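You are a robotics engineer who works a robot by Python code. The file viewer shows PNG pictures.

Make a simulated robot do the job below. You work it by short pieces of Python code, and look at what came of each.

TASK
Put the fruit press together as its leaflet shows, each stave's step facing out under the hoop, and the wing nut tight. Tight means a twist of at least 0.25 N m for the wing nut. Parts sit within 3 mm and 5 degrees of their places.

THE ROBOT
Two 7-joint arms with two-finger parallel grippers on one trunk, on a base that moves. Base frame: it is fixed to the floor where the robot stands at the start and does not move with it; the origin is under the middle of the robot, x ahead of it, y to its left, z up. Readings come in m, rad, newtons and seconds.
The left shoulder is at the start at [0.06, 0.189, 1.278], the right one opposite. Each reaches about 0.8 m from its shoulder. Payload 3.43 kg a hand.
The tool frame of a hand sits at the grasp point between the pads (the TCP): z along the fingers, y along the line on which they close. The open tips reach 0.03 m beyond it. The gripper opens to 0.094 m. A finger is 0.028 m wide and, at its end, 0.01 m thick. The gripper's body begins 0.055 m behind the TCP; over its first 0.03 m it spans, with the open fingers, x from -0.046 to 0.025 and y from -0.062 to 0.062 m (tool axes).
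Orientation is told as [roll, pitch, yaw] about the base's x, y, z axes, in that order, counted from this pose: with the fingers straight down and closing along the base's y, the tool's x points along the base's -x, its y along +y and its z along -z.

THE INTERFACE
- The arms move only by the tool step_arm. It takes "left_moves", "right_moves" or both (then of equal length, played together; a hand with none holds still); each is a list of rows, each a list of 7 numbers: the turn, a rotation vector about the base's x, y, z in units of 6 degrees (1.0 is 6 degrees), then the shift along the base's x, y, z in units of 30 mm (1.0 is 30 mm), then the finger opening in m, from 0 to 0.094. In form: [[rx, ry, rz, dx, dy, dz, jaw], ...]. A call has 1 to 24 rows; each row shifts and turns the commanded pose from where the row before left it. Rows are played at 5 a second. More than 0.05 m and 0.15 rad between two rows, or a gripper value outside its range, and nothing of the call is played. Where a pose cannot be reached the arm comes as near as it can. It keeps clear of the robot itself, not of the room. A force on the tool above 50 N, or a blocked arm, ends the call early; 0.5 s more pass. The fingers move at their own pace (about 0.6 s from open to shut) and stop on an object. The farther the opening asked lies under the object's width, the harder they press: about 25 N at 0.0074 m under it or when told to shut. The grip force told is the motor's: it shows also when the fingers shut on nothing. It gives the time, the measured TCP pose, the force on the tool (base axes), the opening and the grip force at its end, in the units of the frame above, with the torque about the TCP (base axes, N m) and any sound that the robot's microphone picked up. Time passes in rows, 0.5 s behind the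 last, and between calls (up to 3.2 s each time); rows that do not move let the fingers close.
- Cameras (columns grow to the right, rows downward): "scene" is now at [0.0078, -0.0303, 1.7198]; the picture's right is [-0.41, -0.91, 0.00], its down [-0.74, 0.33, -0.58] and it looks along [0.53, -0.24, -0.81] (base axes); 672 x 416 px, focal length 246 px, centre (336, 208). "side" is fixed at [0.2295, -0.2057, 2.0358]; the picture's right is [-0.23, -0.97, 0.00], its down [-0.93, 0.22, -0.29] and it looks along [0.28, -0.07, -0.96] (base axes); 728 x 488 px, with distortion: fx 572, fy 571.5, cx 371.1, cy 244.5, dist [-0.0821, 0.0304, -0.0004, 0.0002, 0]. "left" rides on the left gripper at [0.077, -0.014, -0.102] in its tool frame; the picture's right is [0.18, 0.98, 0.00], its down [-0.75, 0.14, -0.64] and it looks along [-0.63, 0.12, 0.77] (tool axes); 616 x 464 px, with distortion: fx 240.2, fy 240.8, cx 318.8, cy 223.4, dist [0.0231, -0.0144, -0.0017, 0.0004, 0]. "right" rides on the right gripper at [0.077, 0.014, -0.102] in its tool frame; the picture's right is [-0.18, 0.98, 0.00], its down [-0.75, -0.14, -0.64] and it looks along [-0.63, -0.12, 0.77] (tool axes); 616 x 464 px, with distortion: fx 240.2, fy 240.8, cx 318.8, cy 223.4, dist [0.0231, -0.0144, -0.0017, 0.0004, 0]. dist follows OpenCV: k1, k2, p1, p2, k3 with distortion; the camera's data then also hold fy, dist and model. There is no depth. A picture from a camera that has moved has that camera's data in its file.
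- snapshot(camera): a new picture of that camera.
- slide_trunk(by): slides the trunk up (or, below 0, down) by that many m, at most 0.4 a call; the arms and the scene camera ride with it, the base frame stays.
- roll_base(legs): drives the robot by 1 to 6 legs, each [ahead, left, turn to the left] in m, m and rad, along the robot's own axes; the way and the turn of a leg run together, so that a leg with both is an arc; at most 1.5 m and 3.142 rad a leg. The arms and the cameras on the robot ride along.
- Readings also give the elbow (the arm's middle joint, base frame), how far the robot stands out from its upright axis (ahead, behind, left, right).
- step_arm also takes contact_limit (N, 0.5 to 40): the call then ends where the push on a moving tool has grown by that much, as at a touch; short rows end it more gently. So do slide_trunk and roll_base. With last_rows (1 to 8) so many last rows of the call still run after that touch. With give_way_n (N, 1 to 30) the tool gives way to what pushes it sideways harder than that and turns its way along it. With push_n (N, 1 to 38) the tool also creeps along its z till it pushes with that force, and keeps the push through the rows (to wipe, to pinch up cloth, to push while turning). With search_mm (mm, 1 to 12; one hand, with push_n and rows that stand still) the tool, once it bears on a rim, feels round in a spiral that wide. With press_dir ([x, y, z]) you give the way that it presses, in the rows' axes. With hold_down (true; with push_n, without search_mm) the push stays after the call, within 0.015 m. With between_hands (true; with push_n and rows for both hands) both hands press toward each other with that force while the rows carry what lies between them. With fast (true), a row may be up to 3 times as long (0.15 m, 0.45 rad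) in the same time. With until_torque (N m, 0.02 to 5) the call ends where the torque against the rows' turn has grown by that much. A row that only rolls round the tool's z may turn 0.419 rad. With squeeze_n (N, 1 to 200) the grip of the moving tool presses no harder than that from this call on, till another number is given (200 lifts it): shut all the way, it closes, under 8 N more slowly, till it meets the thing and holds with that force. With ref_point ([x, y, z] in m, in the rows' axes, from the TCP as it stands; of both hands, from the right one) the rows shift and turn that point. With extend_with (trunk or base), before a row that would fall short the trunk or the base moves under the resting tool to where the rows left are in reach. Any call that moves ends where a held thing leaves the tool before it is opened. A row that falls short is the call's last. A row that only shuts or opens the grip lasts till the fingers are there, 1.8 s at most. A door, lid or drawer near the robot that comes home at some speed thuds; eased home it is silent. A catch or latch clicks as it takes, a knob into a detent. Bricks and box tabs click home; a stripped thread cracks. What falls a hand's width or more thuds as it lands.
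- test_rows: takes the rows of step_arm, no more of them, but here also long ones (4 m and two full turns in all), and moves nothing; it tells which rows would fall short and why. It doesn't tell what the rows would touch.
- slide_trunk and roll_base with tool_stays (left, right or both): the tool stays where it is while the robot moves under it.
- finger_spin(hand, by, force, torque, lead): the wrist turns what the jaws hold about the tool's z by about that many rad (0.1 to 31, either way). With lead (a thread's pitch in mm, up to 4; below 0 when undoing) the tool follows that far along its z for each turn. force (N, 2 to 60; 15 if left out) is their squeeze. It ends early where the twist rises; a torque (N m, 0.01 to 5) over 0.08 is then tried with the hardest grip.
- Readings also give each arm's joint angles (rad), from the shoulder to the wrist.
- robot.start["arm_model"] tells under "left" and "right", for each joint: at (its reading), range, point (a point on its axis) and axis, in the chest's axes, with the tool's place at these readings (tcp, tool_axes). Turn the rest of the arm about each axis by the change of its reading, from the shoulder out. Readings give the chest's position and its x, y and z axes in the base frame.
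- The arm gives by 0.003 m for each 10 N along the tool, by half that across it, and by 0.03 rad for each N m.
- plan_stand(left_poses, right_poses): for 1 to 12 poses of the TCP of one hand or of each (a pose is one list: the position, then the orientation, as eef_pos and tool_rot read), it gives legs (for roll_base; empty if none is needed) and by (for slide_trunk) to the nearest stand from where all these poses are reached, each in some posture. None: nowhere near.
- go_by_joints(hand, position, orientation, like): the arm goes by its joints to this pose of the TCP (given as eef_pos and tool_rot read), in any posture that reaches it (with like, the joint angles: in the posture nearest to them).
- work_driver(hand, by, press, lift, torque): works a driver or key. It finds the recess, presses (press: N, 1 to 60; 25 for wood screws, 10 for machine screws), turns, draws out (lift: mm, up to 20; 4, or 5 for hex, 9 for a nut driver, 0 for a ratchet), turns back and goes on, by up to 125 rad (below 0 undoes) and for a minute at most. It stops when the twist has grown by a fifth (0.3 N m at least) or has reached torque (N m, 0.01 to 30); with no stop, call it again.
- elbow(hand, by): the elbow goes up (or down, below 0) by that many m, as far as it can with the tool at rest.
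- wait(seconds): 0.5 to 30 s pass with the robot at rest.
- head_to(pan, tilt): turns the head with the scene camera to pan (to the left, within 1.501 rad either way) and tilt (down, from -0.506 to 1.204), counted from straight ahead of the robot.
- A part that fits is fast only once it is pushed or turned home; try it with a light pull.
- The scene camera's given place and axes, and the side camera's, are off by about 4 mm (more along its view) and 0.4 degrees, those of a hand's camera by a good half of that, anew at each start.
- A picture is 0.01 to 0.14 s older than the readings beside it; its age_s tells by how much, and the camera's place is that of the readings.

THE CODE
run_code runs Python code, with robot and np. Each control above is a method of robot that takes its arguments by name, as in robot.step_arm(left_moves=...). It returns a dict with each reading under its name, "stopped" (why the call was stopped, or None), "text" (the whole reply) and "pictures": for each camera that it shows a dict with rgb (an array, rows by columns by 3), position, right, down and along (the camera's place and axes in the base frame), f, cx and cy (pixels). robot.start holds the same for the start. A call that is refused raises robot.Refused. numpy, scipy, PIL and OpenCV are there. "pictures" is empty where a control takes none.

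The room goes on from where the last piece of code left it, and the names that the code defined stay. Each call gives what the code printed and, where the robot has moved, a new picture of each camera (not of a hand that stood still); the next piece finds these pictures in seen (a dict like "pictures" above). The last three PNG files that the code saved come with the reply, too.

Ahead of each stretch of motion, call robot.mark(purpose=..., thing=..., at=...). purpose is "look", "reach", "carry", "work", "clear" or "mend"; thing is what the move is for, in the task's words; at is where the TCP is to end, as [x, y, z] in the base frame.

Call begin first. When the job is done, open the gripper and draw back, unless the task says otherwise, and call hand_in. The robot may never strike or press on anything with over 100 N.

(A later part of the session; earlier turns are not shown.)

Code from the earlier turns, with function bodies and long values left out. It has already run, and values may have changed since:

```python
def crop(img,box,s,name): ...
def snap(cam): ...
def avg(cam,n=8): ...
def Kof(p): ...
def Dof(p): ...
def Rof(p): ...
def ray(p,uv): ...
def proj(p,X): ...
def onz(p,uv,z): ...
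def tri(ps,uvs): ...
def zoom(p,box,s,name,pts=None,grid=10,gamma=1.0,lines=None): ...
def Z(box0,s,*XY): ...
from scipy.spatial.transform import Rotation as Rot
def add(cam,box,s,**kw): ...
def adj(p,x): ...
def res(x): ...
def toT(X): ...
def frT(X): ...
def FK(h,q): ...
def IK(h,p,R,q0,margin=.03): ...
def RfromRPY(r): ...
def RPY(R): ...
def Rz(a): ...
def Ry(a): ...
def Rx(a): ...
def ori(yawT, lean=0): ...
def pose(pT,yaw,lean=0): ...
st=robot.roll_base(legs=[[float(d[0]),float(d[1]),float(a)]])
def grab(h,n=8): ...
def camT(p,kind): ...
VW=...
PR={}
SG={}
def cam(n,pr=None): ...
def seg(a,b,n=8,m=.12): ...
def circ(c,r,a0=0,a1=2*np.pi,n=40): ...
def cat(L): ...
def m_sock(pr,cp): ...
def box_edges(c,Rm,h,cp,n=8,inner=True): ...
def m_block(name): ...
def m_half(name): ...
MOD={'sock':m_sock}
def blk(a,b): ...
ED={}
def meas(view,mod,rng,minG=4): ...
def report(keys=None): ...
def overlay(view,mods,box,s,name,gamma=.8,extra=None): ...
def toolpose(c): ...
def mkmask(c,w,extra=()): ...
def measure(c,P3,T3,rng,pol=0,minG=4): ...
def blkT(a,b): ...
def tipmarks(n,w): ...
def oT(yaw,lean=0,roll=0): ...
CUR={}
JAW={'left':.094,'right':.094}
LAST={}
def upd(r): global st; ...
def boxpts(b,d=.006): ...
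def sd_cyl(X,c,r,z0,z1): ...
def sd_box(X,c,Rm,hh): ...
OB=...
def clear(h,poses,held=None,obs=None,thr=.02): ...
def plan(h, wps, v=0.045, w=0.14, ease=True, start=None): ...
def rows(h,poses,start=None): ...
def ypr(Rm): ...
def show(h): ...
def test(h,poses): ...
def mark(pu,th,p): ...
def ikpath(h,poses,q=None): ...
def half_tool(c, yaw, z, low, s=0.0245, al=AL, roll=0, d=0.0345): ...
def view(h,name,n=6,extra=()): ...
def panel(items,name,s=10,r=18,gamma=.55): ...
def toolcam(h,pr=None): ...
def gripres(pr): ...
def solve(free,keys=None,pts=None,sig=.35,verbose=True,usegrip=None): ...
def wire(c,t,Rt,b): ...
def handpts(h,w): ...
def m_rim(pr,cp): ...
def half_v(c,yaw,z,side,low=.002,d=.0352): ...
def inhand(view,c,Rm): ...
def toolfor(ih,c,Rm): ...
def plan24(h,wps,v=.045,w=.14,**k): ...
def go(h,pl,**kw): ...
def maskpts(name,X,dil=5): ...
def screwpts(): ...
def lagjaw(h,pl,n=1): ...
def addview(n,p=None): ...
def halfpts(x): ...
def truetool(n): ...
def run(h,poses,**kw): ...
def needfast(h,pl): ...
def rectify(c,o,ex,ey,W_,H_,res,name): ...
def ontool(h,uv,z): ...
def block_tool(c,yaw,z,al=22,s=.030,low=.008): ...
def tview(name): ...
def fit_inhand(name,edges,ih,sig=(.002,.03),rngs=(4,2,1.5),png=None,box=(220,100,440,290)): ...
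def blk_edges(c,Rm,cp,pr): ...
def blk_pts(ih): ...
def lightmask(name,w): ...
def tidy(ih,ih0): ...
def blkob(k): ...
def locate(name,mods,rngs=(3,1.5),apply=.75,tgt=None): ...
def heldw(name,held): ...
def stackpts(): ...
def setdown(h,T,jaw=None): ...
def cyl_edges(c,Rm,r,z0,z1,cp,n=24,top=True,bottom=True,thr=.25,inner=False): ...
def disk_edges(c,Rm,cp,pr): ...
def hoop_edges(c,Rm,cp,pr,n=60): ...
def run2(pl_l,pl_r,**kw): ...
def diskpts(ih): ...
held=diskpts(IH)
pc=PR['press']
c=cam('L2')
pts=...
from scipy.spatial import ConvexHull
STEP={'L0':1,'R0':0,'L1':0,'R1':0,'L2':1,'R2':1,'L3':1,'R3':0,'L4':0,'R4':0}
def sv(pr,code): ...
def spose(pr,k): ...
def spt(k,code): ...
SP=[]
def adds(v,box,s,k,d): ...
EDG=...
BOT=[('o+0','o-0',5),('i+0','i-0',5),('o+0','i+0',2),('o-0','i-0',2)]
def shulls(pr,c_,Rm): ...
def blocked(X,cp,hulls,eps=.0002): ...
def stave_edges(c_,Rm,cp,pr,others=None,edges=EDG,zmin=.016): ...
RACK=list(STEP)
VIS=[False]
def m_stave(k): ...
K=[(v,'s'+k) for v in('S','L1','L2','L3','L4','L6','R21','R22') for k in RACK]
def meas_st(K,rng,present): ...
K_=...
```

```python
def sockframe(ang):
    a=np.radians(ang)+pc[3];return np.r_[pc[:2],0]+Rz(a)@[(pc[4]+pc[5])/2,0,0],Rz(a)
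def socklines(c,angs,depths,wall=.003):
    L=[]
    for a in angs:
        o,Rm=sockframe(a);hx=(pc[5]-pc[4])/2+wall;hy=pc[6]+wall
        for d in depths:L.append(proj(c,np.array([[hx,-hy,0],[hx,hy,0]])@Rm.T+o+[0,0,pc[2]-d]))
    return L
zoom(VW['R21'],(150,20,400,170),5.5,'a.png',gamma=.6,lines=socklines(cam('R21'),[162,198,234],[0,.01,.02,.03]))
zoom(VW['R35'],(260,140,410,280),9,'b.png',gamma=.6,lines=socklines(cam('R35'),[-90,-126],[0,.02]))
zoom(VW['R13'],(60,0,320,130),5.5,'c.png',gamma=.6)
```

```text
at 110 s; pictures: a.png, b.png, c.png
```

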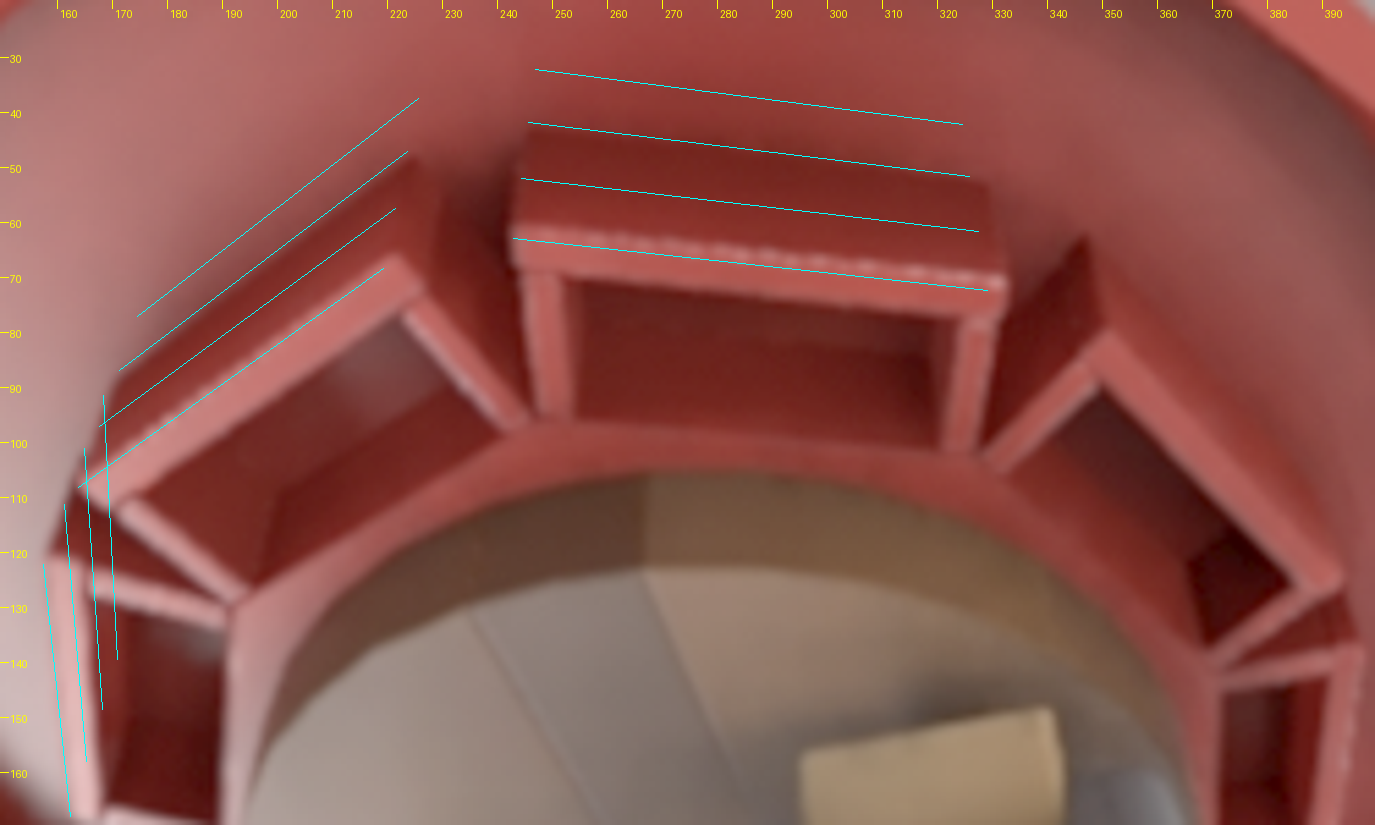

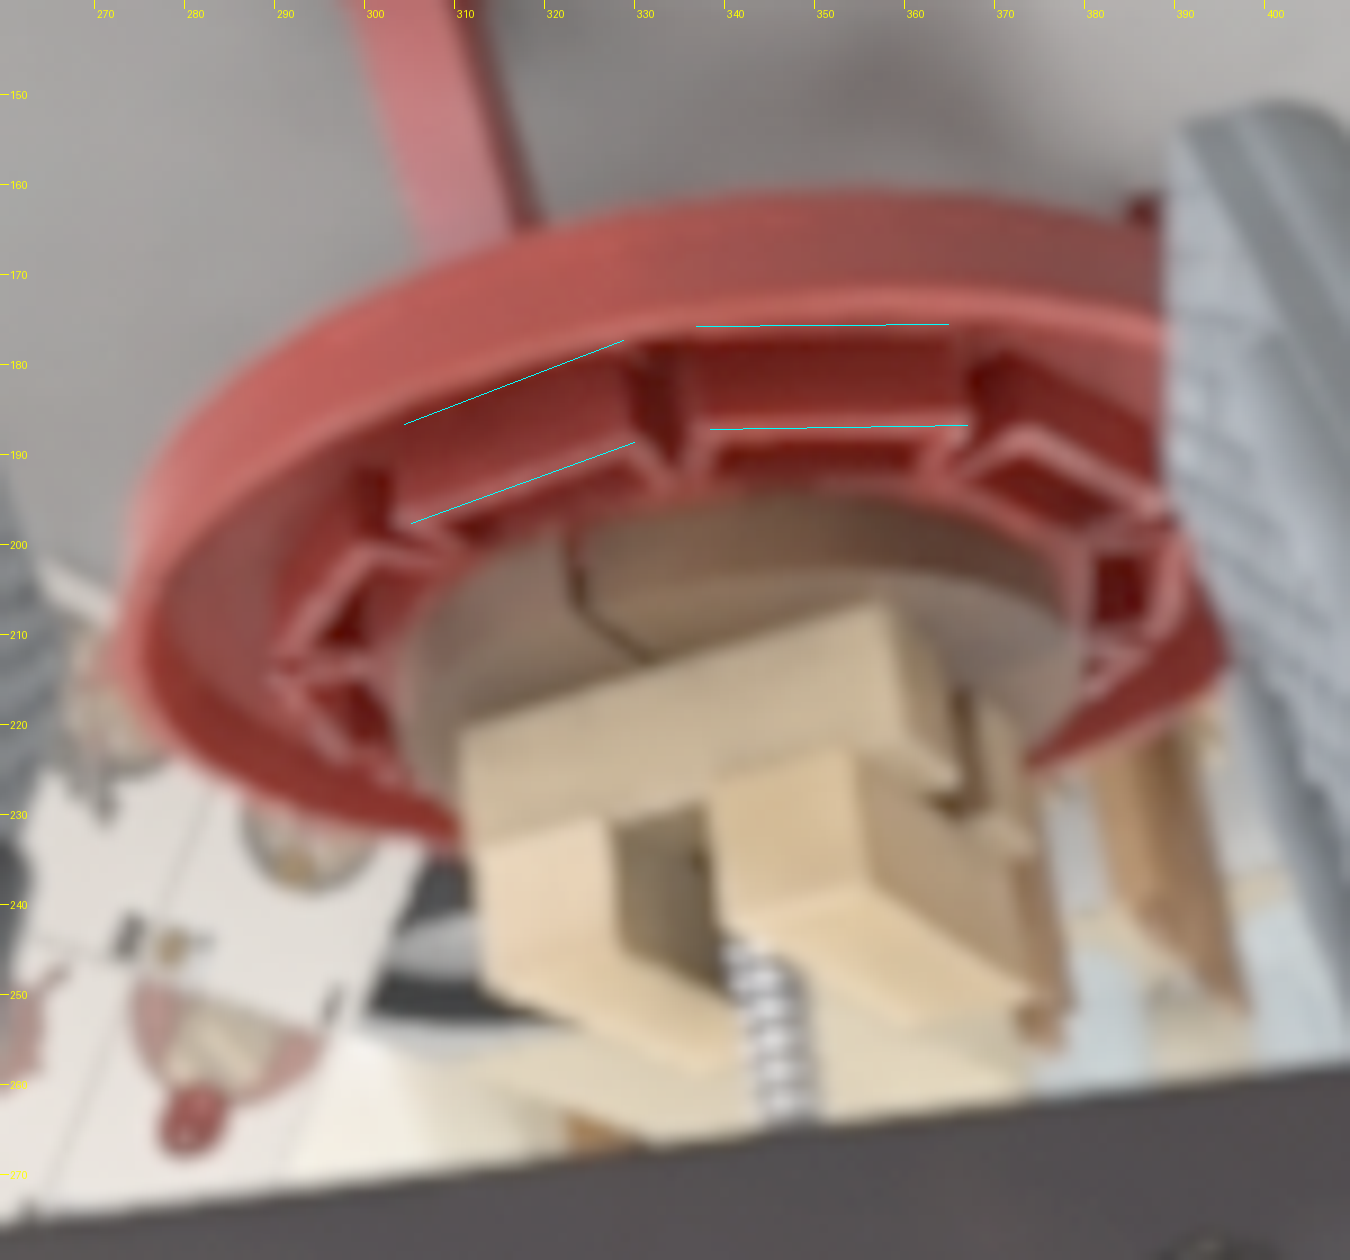

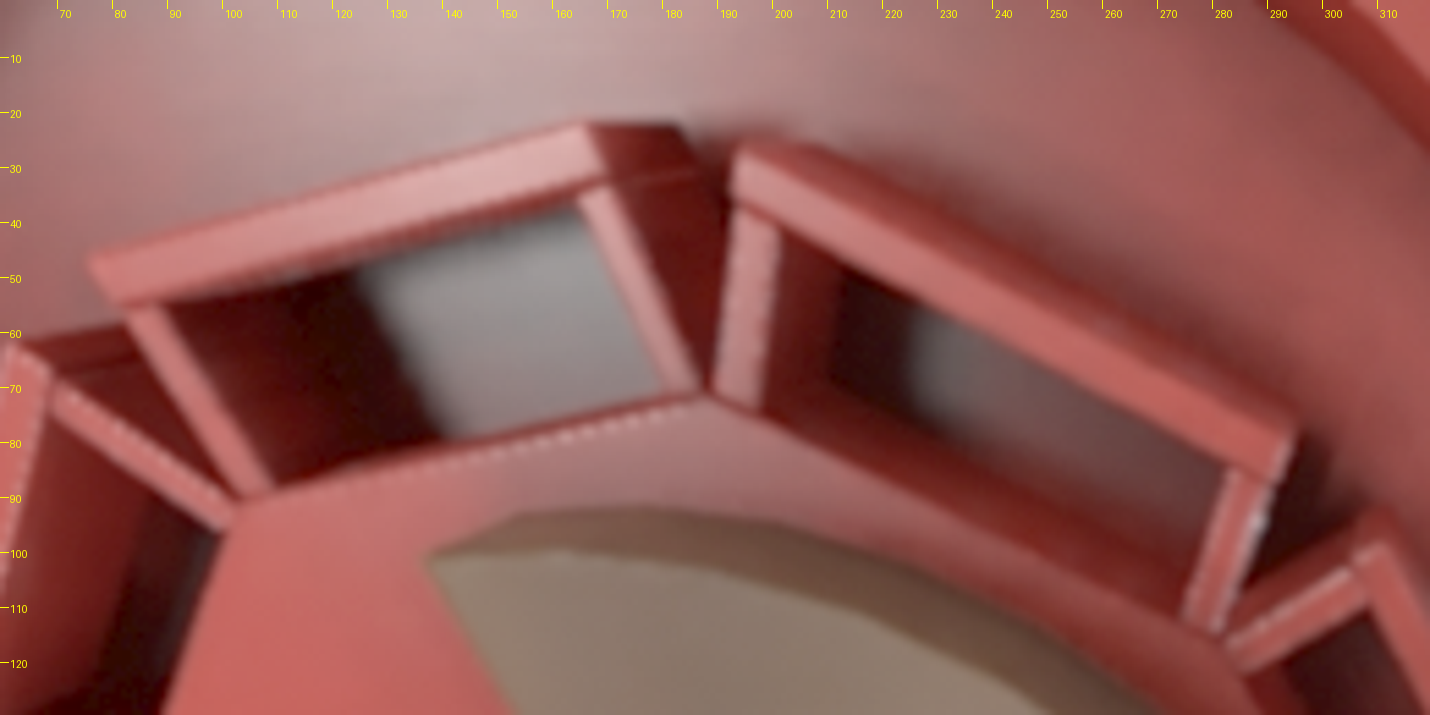

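```python
import inspect
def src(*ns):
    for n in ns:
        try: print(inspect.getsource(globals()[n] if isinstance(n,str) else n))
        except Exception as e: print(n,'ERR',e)
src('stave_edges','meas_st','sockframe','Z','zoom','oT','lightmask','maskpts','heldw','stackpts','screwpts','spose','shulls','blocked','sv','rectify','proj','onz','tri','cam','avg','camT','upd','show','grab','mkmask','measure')
```

```text
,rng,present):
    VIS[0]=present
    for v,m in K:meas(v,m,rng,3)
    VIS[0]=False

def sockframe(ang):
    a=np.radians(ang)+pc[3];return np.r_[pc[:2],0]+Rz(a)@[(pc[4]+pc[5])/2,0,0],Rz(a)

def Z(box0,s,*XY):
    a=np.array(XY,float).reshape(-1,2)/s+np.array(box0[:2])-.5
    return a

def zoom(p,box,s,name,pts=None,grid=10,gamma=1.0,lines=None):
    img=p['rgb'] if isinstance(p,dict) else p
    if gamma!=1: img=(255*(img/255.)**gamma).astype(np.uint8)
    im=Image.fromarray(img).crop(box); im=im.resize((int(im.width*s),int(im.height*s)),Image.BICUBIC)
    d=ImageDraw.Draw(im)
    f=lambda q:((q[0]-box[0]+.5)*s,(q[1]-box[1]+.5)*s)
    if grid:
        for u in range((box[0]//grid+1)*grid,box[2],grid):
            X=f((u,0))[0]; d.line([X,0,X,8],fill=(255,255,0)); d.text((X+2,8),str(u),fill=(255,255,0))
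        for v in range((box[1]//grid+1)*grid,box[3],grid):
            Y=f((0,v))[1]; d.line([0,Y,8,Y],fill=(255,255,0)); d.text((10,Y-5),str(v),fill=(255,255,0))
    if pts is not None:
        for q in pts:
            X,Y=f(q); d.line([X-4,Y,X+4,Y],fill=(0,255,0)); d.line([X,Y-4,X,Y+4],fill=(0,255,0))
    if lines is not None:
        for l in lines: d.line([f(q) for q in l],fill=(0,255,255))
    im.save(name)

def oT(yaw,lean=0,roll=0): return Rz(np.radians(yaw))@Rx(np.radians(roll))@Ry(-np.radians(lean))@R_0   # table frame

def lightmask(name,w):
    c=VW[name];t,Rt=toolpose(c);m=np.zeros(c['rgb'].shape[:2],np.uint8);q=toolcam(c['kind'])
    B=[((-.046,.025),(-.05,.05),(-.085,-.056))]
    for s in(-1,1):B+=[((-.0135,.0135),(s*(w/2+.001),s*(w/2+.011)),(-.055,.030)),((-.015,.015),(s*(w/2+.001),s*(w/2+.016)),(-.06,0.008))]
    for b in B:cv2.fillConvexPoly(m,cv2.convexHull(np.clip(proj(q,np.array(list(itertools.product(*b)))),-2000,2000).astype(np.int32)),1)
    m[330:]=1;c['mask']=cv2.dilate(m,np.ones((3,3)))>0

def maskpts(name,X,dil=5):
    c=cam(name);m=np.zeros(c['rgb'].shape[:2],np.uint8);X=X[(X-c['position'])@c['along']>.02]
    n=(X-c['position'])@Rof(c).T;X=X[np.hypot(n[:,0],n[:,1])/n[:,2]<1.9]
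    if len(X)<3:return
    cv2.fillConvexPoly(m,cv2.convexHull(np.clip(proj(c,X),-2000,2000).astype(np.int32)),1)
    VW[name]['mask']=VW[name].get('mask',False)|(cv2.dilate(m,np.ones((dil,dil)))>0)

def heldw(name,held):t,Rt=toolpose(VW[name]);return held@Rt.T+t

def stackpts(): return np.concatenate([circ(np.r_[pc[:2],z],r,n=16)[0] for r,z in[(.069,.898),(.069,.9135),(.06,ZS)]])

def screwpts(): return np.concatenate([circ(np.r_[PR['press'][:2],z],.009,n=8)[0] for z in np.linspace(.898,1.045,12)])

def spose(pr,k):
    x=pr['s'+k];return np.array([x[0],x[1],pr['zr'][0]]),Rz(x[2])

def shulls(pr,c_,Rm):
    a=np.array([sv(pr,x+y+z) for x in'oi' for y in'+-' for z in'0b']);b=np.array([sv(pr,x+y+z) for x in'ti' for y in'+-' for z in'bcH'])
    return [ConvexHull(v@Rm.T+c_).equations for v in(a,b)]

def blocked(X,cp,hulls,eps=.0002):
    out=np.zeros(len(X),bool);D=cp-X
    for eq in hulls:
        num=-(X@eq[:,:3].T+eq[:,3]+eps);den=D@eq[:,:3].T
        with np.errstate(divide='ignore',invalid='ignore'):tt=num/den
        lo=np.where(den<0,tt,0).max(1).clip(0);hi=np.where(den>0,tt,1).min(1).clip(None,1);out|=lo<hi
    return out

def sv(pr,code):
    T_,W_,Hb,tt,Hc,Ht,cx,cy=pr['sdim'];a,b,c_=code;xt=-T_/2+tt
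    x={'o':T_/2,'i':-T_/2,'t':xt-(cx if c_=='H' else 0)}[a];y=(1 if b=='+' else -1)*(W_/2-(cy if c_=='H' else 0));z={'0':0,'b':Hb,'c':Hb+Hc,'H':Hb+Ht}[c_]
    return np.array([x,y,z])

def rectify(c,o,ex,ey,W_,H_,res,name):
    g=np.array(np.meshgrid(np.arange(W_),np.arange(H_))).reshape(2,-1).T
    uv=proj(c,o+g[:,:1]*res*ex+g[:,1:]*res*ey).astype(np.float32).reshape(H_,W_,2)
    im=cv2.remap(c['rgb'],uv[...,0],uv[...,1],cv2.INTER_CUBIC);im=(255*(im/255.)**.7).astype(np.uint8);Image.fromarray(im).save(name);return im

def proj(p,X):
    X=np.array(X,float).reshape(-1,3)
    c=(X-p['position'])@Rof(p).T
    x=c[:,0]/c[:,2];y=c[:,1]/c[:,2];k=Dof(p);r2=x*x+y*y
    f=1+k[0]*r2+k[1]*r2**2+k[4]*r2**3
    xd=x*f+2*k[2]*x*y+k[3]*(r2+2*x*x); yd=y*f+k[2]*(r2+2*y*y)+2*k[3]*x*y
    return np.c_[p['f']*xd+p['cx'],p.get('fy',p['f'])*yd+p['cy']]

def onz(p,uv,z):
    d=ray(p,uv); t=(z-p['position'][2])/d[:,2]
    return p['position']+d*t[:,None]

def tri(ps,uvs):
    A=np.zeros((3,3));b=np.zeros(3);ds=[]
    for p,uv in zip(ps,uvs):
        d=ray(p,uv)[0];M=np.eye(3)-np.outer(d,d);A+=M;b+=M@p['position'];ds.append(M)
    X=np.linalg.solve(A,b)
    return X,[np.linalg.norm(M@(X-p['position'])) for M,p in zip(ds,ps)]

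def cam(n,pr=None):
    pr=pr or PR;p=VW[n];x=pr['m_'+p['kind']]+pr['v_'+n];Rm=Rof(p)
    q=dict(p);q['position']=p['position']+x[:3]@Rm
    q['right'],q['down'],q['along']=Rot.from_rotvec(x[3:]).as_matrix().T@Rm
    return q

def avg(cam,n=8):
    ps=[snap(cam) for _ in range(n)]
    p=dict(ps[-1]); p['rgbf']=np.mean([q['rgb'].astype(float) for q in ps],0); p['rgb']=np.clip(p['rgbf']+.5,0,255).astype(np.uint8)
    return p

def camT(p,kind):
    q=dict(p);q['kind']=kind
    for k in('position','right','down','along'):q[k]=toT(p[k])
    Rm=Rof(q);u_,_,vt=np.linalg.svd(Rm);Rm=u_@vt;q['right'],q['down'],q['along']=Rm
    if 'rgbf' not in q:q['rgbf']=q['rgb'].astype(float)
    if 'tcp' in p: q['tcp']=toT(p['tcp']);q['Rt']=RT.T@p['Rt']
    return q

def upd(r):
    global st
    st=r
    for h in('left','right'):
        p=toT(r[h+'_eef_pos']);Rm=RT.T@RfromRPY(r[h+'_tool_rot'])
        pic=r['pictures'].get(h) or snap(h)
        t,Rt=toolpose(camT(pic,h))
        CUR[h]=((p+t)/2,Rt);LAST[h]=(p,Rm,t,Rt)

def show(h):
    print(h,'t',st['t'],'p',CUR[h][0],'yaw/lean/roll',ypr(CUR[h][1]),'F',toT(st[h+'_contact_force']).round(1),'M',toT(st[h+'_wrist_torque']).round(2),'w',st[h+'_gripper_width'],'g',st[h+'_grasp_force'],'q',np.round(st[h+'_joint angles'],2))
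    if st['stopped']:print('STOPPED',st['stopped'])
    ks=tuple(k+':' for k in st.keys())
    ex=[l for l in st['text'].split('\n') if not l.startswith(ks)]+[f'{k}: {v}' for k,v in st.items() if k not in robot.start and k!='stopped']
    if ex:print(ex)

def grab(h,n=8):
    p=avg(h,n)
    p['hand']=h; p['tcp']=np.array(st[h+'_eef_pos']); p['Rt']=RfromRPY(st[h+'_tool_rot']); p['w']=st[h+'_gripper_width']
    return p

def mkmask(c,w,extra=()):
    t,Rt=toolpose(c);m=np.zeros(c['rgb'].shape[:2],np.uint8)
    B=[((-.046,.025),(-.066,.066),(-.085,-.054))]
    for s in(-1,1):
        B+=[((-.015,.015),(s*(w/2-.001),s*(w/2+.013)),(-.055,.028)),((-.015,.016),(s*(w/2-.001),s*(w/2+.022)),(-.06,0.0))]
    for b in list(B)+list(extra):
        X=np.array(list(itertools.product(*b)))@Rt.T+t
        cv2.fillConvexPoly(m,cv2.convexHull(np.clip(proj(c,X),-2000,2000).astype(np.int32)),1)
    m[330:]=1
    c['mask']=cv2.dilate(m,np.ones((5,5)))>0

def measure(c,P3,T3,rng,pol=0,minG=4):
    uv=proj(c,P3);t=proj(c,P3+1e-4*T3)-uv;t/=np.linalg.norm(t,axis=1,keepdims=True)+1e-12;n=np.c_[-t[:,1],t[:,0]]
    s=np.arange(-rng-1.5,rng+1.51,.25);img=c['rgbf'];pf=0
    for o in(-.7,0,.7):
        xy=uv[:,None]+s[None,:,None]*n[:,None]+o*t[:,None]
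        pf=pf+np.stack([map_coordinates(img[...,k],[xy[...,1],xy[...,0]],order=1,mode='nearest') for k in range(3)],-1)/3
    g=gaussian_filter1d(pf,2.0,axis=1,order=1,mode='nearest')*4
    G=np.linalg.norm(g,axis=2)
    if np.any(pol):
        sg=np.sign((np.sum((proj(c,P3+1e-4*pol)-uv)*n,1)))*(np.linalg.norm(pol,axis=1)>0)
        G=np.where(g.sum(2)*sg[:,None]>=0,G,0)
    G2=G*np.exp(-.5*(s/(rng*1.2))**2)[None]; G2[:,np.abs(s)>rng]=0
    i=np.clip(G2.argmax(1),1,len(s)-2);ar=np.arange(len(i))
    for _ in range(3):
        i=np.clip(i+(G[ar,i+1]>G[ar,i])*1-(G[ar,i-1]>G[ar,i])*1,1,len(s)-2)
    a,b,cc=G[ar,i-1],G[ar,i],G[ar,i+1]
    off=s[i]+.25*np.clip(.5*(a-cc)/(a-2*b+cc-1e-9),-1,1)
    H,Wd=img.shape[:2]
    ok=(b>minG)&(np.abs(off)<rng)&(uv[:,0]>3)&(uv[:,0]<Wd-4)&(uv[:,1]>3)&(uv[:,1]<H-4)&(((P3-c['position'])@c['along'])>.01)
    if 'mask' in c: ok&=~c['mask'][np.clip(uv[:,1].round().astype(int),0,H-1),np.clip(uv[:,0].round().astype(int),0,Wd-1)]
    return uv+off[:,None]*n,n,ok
at 110 s; pictures: none, as the robot has not moved
```

```python
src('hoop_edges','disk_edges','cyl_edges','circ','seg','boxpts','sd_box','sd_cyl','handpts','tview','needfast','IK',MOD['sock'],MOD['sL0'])
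print(list(MOD.keys()))
print(EDG,BOT)
from PIL import Image
for c_ in ['side','left','right']:
    p=robot.snapshot(camera=c_)['pictures'][c_]
    Image.fromarray(p['rgb']).resize((p['rgb'].shape[1]*2,p['rgb'].shape[0]*2),Image.BICUBIC).save(f'/tmp/now_{c_}.png')
```

```text
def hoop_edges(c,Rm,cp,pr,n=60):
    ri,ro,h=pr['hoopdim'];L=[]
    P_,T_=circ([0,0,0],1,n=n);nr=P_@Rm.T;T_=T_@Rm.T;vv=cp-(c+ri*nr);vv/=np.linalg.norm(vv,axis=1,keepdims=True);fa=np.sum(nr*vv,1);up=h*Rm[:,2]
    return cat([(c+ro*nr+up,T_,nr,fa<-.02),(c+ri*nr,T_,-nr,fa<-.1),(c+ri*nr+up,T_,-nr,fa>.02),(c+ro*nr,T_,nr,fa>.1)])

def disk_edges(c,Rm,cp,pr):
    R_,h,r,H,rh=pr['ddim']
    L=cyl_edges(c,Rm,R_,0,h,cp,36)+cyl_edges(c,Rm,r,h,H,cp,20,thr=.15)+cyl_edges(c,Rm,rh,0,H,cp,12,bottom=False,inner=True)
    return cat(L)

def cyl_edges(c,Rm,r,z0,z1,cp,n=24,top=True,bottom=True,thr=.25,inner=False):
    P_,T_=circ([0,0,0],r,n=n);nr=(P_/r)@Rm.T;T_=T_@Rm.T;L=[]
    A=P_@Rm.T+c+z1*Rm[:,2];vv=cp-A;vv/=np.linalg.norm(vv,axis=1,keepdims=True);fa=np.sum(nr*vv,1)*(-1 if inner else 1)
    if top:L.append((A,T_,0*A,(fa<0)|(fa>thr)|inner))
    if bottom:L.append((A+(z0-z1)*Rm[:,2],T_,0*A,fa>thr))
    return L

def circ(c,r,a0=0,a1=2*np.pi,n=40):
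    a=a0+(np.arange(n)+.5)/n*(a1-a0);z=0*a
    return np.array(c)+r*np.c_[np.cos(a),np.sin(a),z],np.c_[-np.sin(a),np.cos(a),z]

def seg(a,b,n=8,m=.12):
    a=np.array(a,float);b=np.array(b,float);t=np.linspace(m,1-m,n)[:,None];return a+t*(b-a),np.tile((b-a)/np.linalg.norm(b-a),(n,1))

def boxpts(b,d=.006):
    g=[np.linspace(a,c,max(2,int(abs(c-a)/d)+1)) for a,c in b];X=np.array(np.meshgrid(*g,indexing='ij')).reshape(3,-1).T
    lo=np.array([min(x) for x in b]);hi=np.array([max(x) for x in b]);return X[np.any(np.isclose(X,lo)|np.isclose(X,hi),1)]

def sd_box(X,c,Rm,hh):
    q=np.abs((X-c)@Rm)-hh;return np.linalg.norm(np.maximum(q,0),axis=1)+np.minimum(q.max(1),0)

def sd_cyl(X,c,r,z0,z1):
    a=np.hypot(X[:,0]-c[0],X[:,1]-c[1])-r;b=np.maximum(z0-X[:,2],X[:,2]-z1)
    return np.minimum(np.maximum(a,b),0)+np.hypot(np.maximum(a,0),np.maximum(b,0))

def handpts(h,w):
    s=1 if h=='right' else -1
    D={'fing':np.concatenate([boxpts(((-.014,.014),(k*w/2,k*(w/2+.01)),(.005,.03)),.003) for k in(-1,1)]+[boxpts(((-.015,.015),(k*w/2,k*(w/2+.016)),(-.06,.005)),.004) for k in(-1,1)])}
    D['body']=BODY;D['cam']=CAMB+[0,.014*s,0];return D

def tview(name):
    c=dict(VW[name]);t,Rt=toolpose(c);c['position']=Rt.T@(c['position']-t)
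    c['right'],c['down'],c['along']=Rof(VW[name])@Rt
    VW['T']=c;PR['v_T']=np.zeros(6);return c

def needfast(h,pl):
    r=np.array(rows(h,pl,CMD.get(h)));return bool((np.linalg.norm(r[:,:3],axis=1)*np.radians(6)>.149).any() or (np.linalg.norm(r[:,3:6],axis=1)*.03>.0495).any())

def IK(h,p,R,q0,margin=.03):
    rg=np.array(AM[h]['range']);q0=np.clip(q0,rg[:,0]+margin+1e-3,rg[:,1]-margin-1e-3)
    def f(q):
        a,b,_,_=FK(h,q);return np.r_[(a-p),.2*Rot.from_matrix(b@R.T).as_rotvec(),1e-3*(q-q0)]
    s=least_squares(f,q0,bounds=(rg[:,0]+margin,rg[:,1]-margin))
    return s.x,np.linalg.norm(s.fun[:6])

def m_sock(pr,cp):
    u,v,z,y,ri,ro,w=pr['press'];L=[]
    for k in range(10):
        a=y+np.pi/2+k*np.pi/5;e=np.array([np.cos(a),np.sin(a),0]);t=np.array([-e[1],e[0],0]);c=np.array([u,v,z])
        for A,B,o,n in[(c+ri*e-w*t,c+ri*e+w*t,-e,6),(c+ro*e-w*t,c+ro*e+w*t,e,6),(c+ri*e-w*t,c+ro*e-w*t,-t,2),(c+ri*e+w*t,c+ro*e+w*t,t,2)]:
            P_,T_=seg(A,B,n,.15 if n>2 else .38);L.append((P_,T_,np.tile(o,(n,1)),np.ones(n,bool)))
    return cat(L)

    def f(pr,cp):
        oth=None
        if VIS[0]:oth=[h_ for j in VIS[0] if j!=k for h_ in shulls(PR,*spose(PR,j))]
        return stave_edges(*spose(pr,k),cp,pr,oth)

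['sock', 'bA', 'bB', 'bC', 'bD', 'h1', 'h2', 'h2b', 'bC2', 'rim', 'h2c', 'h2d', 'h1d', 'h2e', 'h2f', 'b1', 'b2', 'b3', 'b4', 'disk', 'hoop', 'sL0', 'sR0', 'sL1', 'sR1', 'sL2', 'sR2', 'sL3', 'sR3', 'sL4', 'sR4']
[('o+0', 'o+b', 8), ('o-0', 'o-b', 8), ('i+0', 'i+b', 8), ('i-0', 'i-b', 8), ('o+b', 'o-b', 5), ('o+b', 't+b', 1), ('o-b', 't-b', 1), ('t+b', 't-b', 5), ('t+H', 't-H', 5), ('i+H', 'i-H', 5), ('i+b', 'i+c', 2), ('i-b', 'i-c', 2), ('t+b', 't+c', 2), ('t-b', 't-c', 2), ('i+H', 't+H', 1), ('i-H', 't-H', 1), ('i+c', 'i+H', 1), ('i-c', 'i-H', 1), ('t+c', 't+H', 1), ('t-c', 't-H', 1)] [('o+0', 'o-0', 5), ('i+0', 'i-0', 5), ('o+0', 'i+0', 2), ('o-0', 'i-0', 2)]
at 110 s; pictures: now_side.png, now_left.png, now_right.png
```

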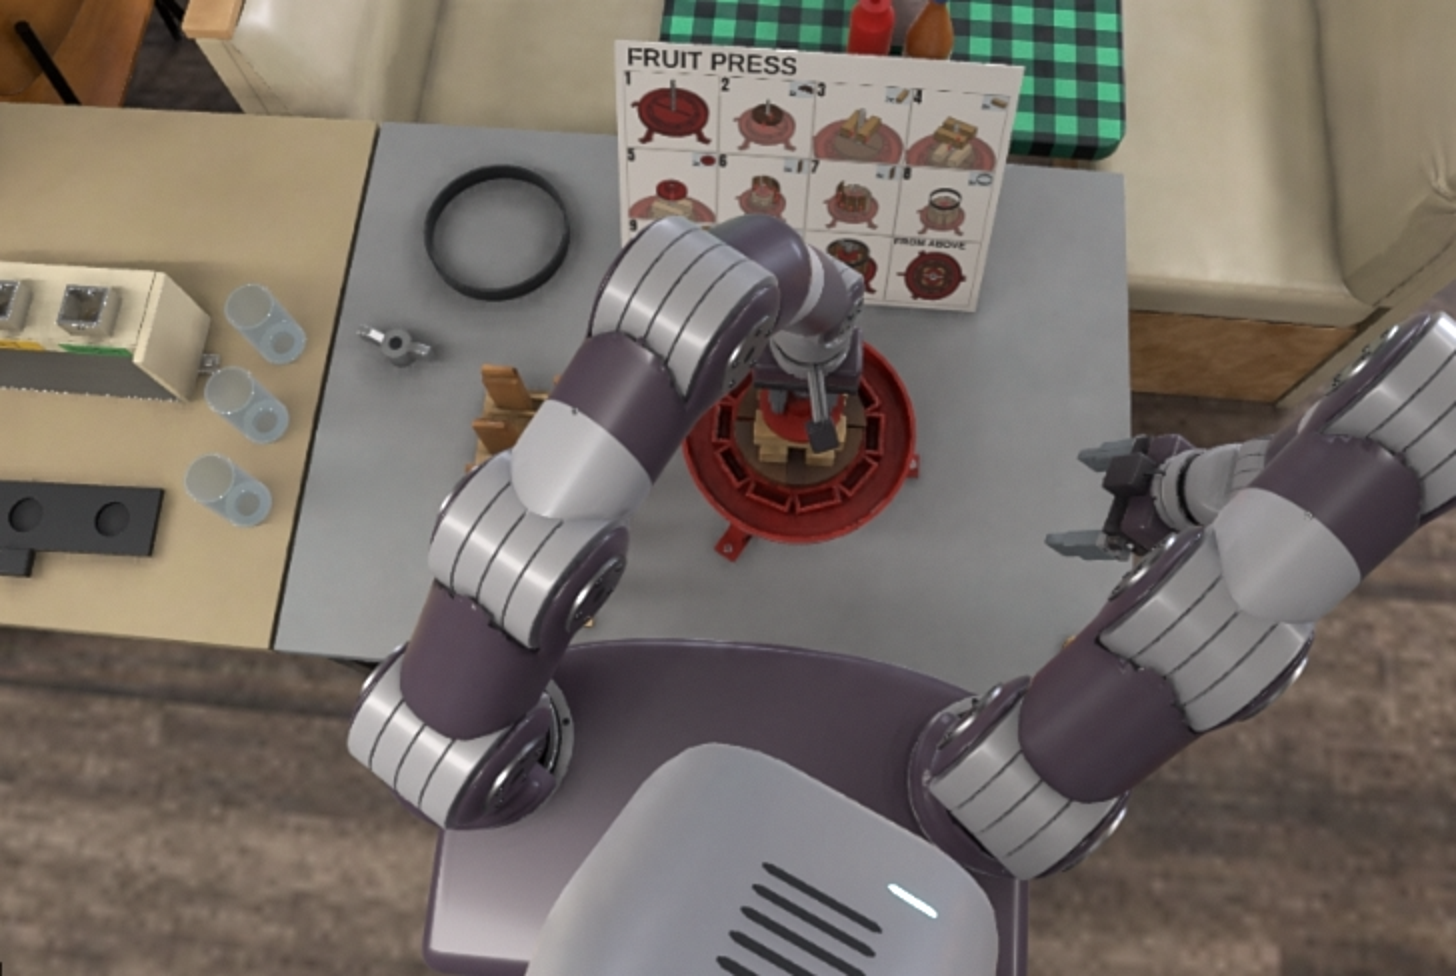

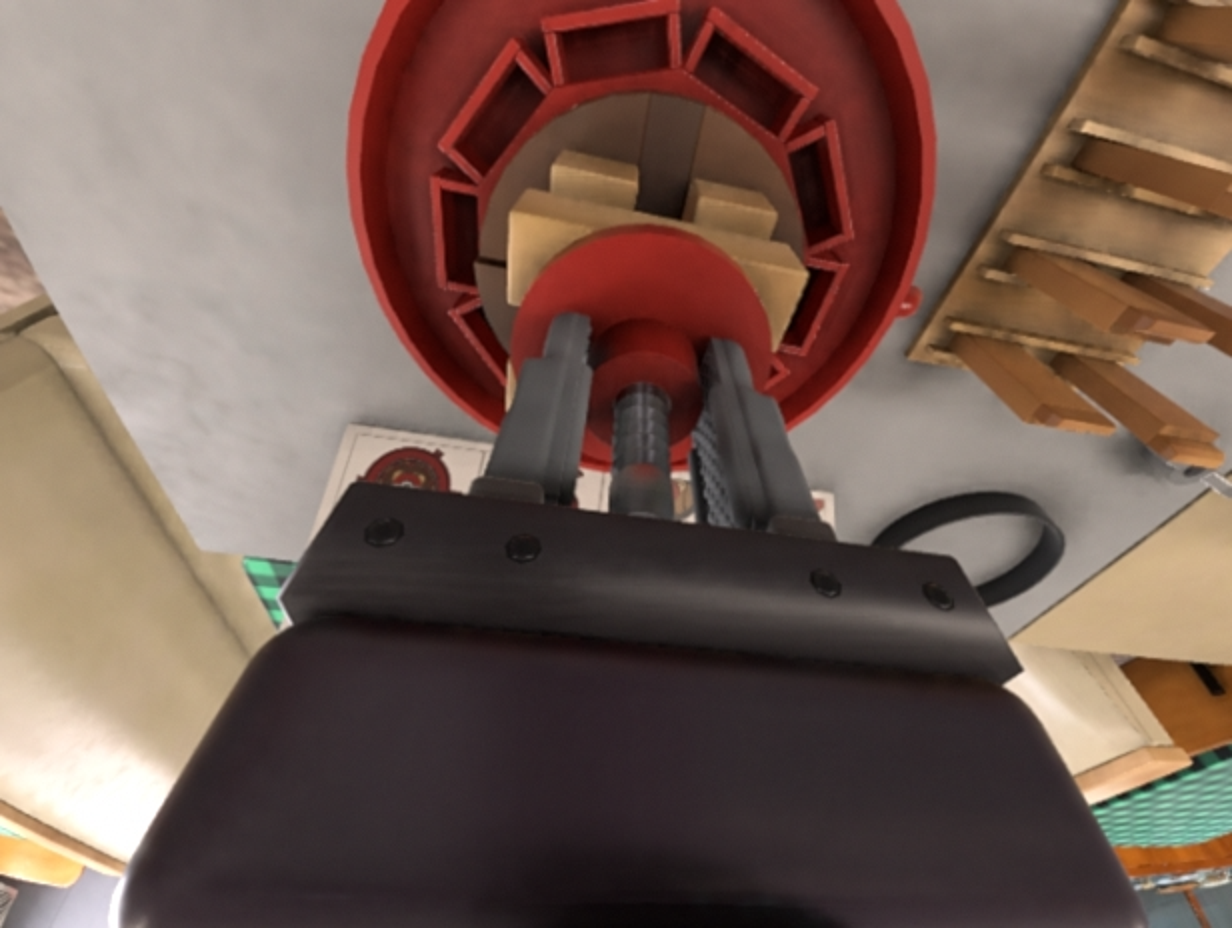

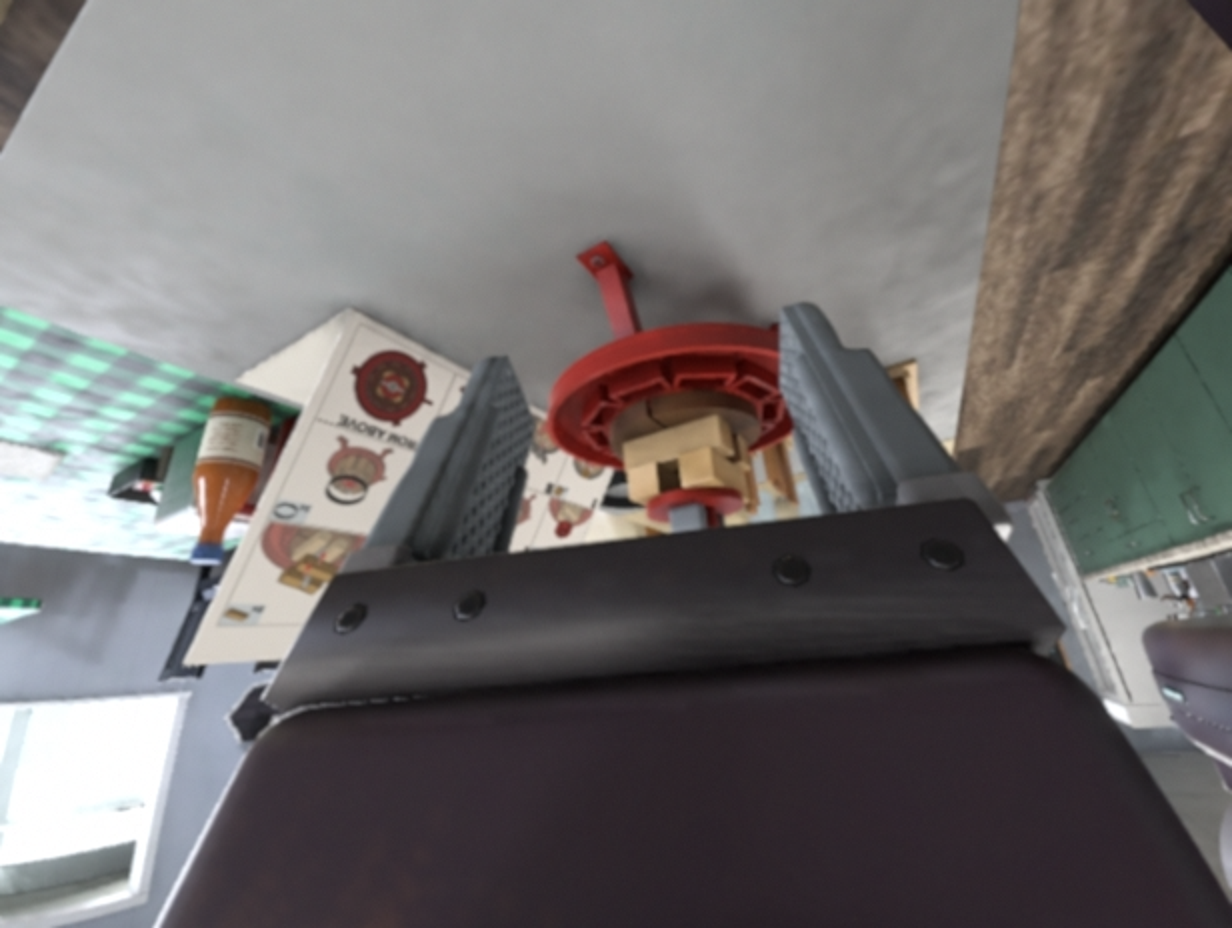

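```python
OB['rack']=lambda X:sd_box(X,np.array([.62,.137,.812]),np.eye(3),np.array([.145,.075,.014]))
OB['disk']=lambda X:np.minimum(sd_cyl(X,pc,.0425,.970,.977),sd_cyl(X,pc,.018,.97,.999))
OB['tray']=lambda X:sd_cyl(X,pc,.127,.80,.899)
def stob(c,Rm): return lambda X:sd_box(X,np.array(c)+Rm@[0,0,.0507],Rm,np.array([.007,.0188,.0507]))
INRACK=['L0','L1','L2','L3','L4','R0','R1','R2','R3','R4']
for k in INRACK: OB['s'+k]=stob(*spose(PR,k))
SPTS=boxpts(((-.007,.007),(-.0188,.0188),(-.006,.1013)),.005)
def dense(h,pl,n=4):
    out=[];p0,R0_=CUR[h];j0=JAW[h]
    for p,Rm,j in pl:
        rv=Rot.from_matrix(Rm@R0_.T).as_rotvec()
        for s in np.arange(1,n+1)/n: out.append((p0+s*(p-p0),Rot.from_rotvec(s*rv).as_matrix()@R0_,j0+s*(j-j0)))
        p0,R0_,j0=p,Rm,j
    return out
def pickpose(k,yaw,d):
    c,Rm=spose(PR,k);dy=np.degrees((PR['s'+k][2]+np.pi/2)%np.pi-np.pi/2)
    return c+[0,0,.0871-d+.03],oT(yaw+.5*dy)
h='left';JAW[h]=.046
P,Rp=pickpose('R0',90,.028)
p0=CUR[h][0]
pl=plan24(h,[(np.r_[p0[:2],1.105],oT(0),.046,.028),(np.r_[P[0],P[1]-.09,1.085],oT(65),.04,.05),(np.r_[P[:2],1.0],Rp,.034,.035),(P,Rp,.034)],v=.04,w=.16)
pl=lagjaw(h,pl)
print(len(pl));print(clear(h,dense(h,pl),thr=.02))
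for x in pl: print(x[0].round(3),ypr(x[1]),round(x[2],3))
print(ikpath(h,pl)[::3].round(2))
JAW[h]=0
```

```text
17
{('fing', 'screw'): (0.0137, 8), ('fing', 'b3'): (0.016, 0), ('fing', 'b4'): (0.0156, 0), ('fing', 'disk'): (0.0044, 0), ('fing', 'sR0'): (0.01, 67), ('fing', 'sR1'): (0.0157, 62)}
[ 0.697 -0.148  1.033] [ 0.25  0.01 -0.09] 0.046
[ 0.697 -0.148  1.071] [ 0.12  0.   -0.04] 0.046
[ 0.699 -0.138  1.099] [ 2.18 -0.    0.  ] 0.046
[ 0.703 -0.122  1.102] [10.84 -0.    0.  ] 0.046
[ 0.707 -0.101  1.099] [19.51 -0.    0.  ] 0.045
[ 0.712 -0.081  1.096] [28.17 -0.    0.  ] 0.044
[ 0.717 -0.06   1.094] [36.83 -0.    0.  ] 0.043
[ 0.721 -0.04   1.091] [45.49 -0.    0.  ] 0.043
[ 0.725 -0.02   1.087] [54.16 -0.    0.  ] 0.042
[ 0.728 -0.001  1.08 ] [62.82 -0.    0.  ] 0.041
[0.731 0.028 1.063] [70.98 -0.    0.  ] 0.04
[0.731 0.056 1.038] [78.66 -0.    0.  ] 0.039
[0.731 0.082 1.011] [86.39 -0.    0.  ] 0.037
[0.731 0.096 0.977] [89.93 -0.    0.  ] 0.035
[0.731 0.097 0.939] [89.93 -0.    0.  ] 0.034
[0.731 0.097 0.912] [89.93 -0.    0.  ] 0.034
[0.731 0.097 0.901] [89.93 -0.    0.  ] 0.034
[[-0.54  0.76  0.23  1.63  0.    0.51  0.55  0.  ]
 [-0.48  0.61  0.18  1.71  0.    0.64  0.68  0.  ]
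 [-0.33  0.58  0.21  1.75  0.    0.59  0.98  0.  ]
 [-0.18  0.6   0.23  1.76  0.    0.55  1.28  0.  ]
 [ 0.03  0.74  0.3   1.71  0.    0.39  1.48  0.  ]
 [ 0.06  1.01  0.34  1.54  0.01  0.25  1.51  0.  ]]
at 110 s; pictures: none, as the robot has not moved
```

```python
h='left'
mark('clear','pressure disc',np.r_[p0[:2],1.10])
run(h,[(CUR[h][0],CUR[h][1],.046)])
mark('reach','stave',P)
p0=CUR[h][0]
pl=lagjaw(h,plan24(h,[(np.r_[p0[:2],1.105],oT(0),.046,.028),(np.r_[P[0],P[1]-.09,1.085],oT(65),.04,.05),(np.r_[P[:2],1.0],Rp,.034,.035),(P,Rp,.034)],v=.04,w=.16))
go(h,pl)
view(h,'L7');lightmask('L7',st['left_gripper_width'])
VIS[0]=INRACK
overlay('L7',['s'+k for k in INRACK],(150,20,520,300),3,'/tmp/a.png')
VIS[0]=False
```

```text
left t 110.8 p [ 0.6972 -0.1447  1.0105] yaw/lean/roll [ 0.41 -0.09  0.01] F [-0.3  0.5  1.2] M [-0.02  0.   -0.01] w 0.0458 g 0.1 q [-0.54  0.82  0.25  1.61  0.    0.47  0.55]
['left_mean force: [0.24, 0.05, -0.46]', 'right_mean force: [0.21, -0.28, -0.13]', "left joints allow a turn about the tool's z of: [3.491, -2.443]"]
  err mm [0.1 3.  0.3] deg [0.12 0.1  0.08]
left t 114.6 p [0.7308 0.0984 0.8994] yaw/lean/roll [89.88 -0.23  0.03] F [ 0.1 -0.5 -0.1] M [0.   0.02 0.02] w 0.0348 g 0.1 q [0.07 1.03 0.38 1.49 0.02 0.25 1.48]
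["left joints allow a turn about the tool's z of: [4.363, -1.396]"]
  err mm [-0.6  1.8 -1.5] deg [-0.23  0.03 -0.04]
at 115 s; pictures: scene, left, side, a.png
```

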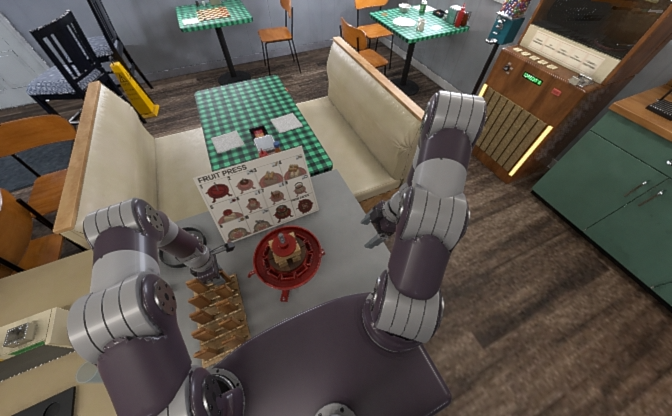

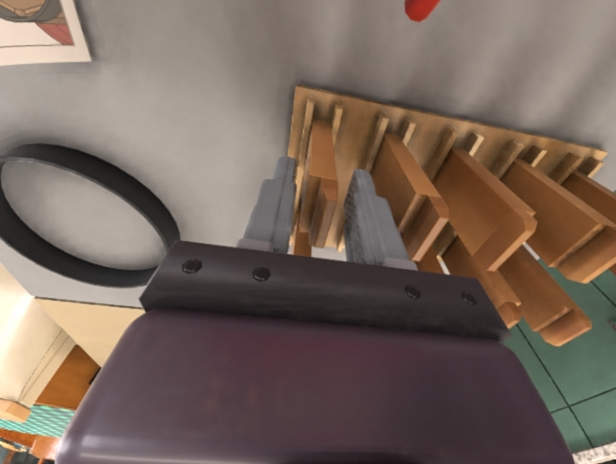

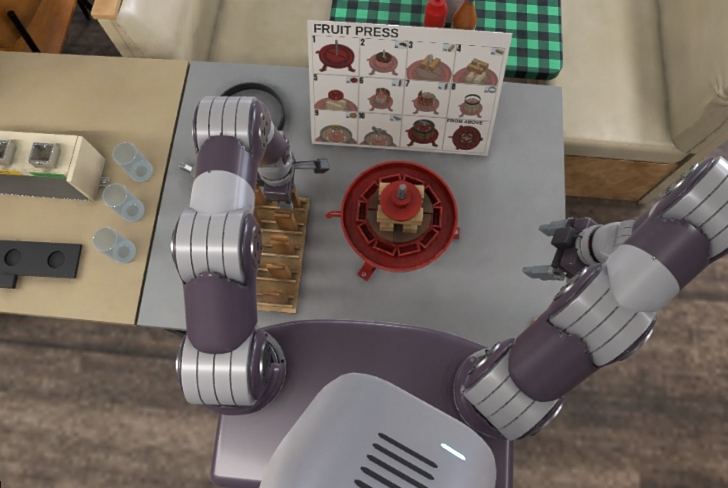

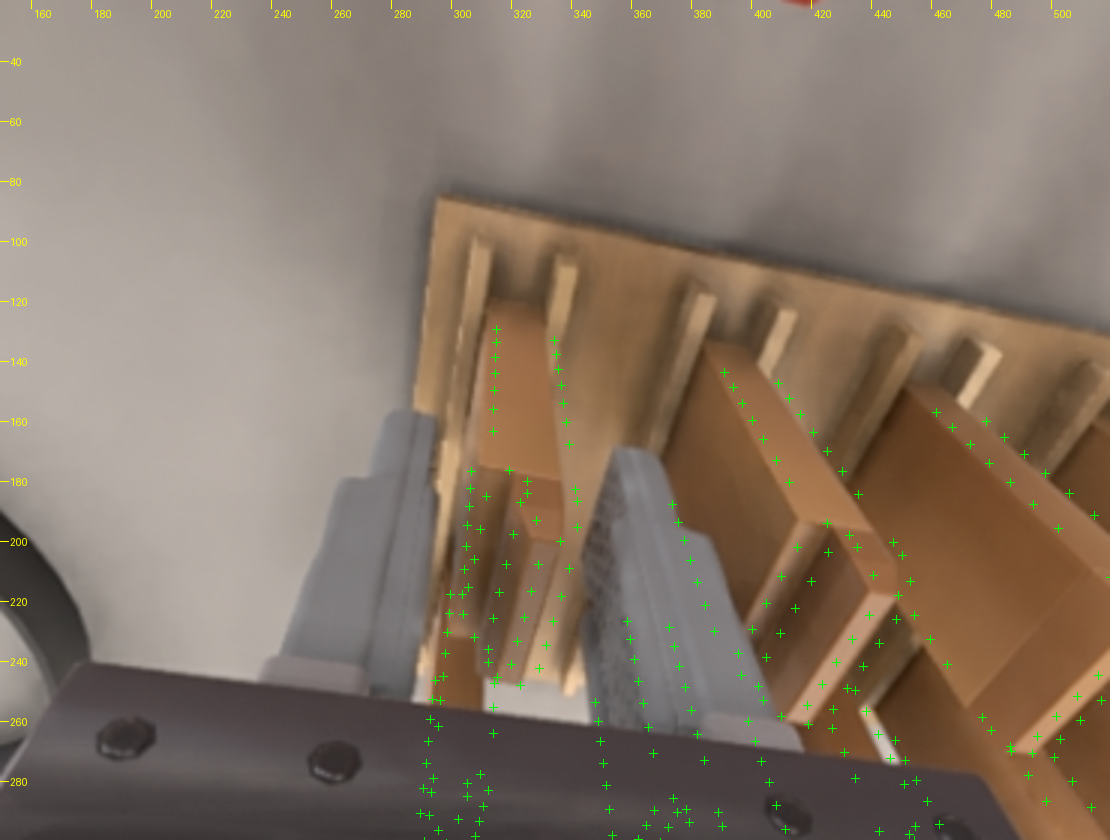

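```python
def locate_rack(name,present,keys=None,rngs=(5,3,1.5),free=()):
    K=[(name,'s'+k) for k in (keys or present)]
    SG['v_'+name]=(np.zeros(6),np.r_[np.ones(3)*.002,np.ones(3)*.004])
    for rng in rngs:
        meas_st(K,rng,present);solve(['v_'+name]+list(free),K,[],verbose=bool(free) and rng==rngs[-1])
    t,Rt=truetool(name);print('located',t,ypr(Rt),'vs read',((t-CUR[VW[name]['kind']][0])*1e3).round(1),end=' ');report(K)
    for k in K:del ED[k]
    return t,Rt
t,Rt=locate_rack('L7',INRACK,['R0','R1','R2','R3'])
VIS[0]=INRACK
overlay('L7',['s'+k for k in ['R0','R1','R2']],(270,90,470,280),6,'/tmp/a.png')
VIS[0]=False
print(P, LAST['left'][0],LAST['left'][2])
```

```text
located [0.7285 0.0979 0.8999] [89.78 -0.08 -0.11] vs read [-2.3 -0.5  0.5] L7 sR0 47 0.34 | L7 sR1 38 0.29 | L7 sR2 37 0.27 | L7 sR3 38 0.26 | 
[0.7314 0.0966 0.901 ] [0.7309 0.0985 0.8993] [0.7307 0.0982 0.8996]
at 115 s; pictures: a.png
```

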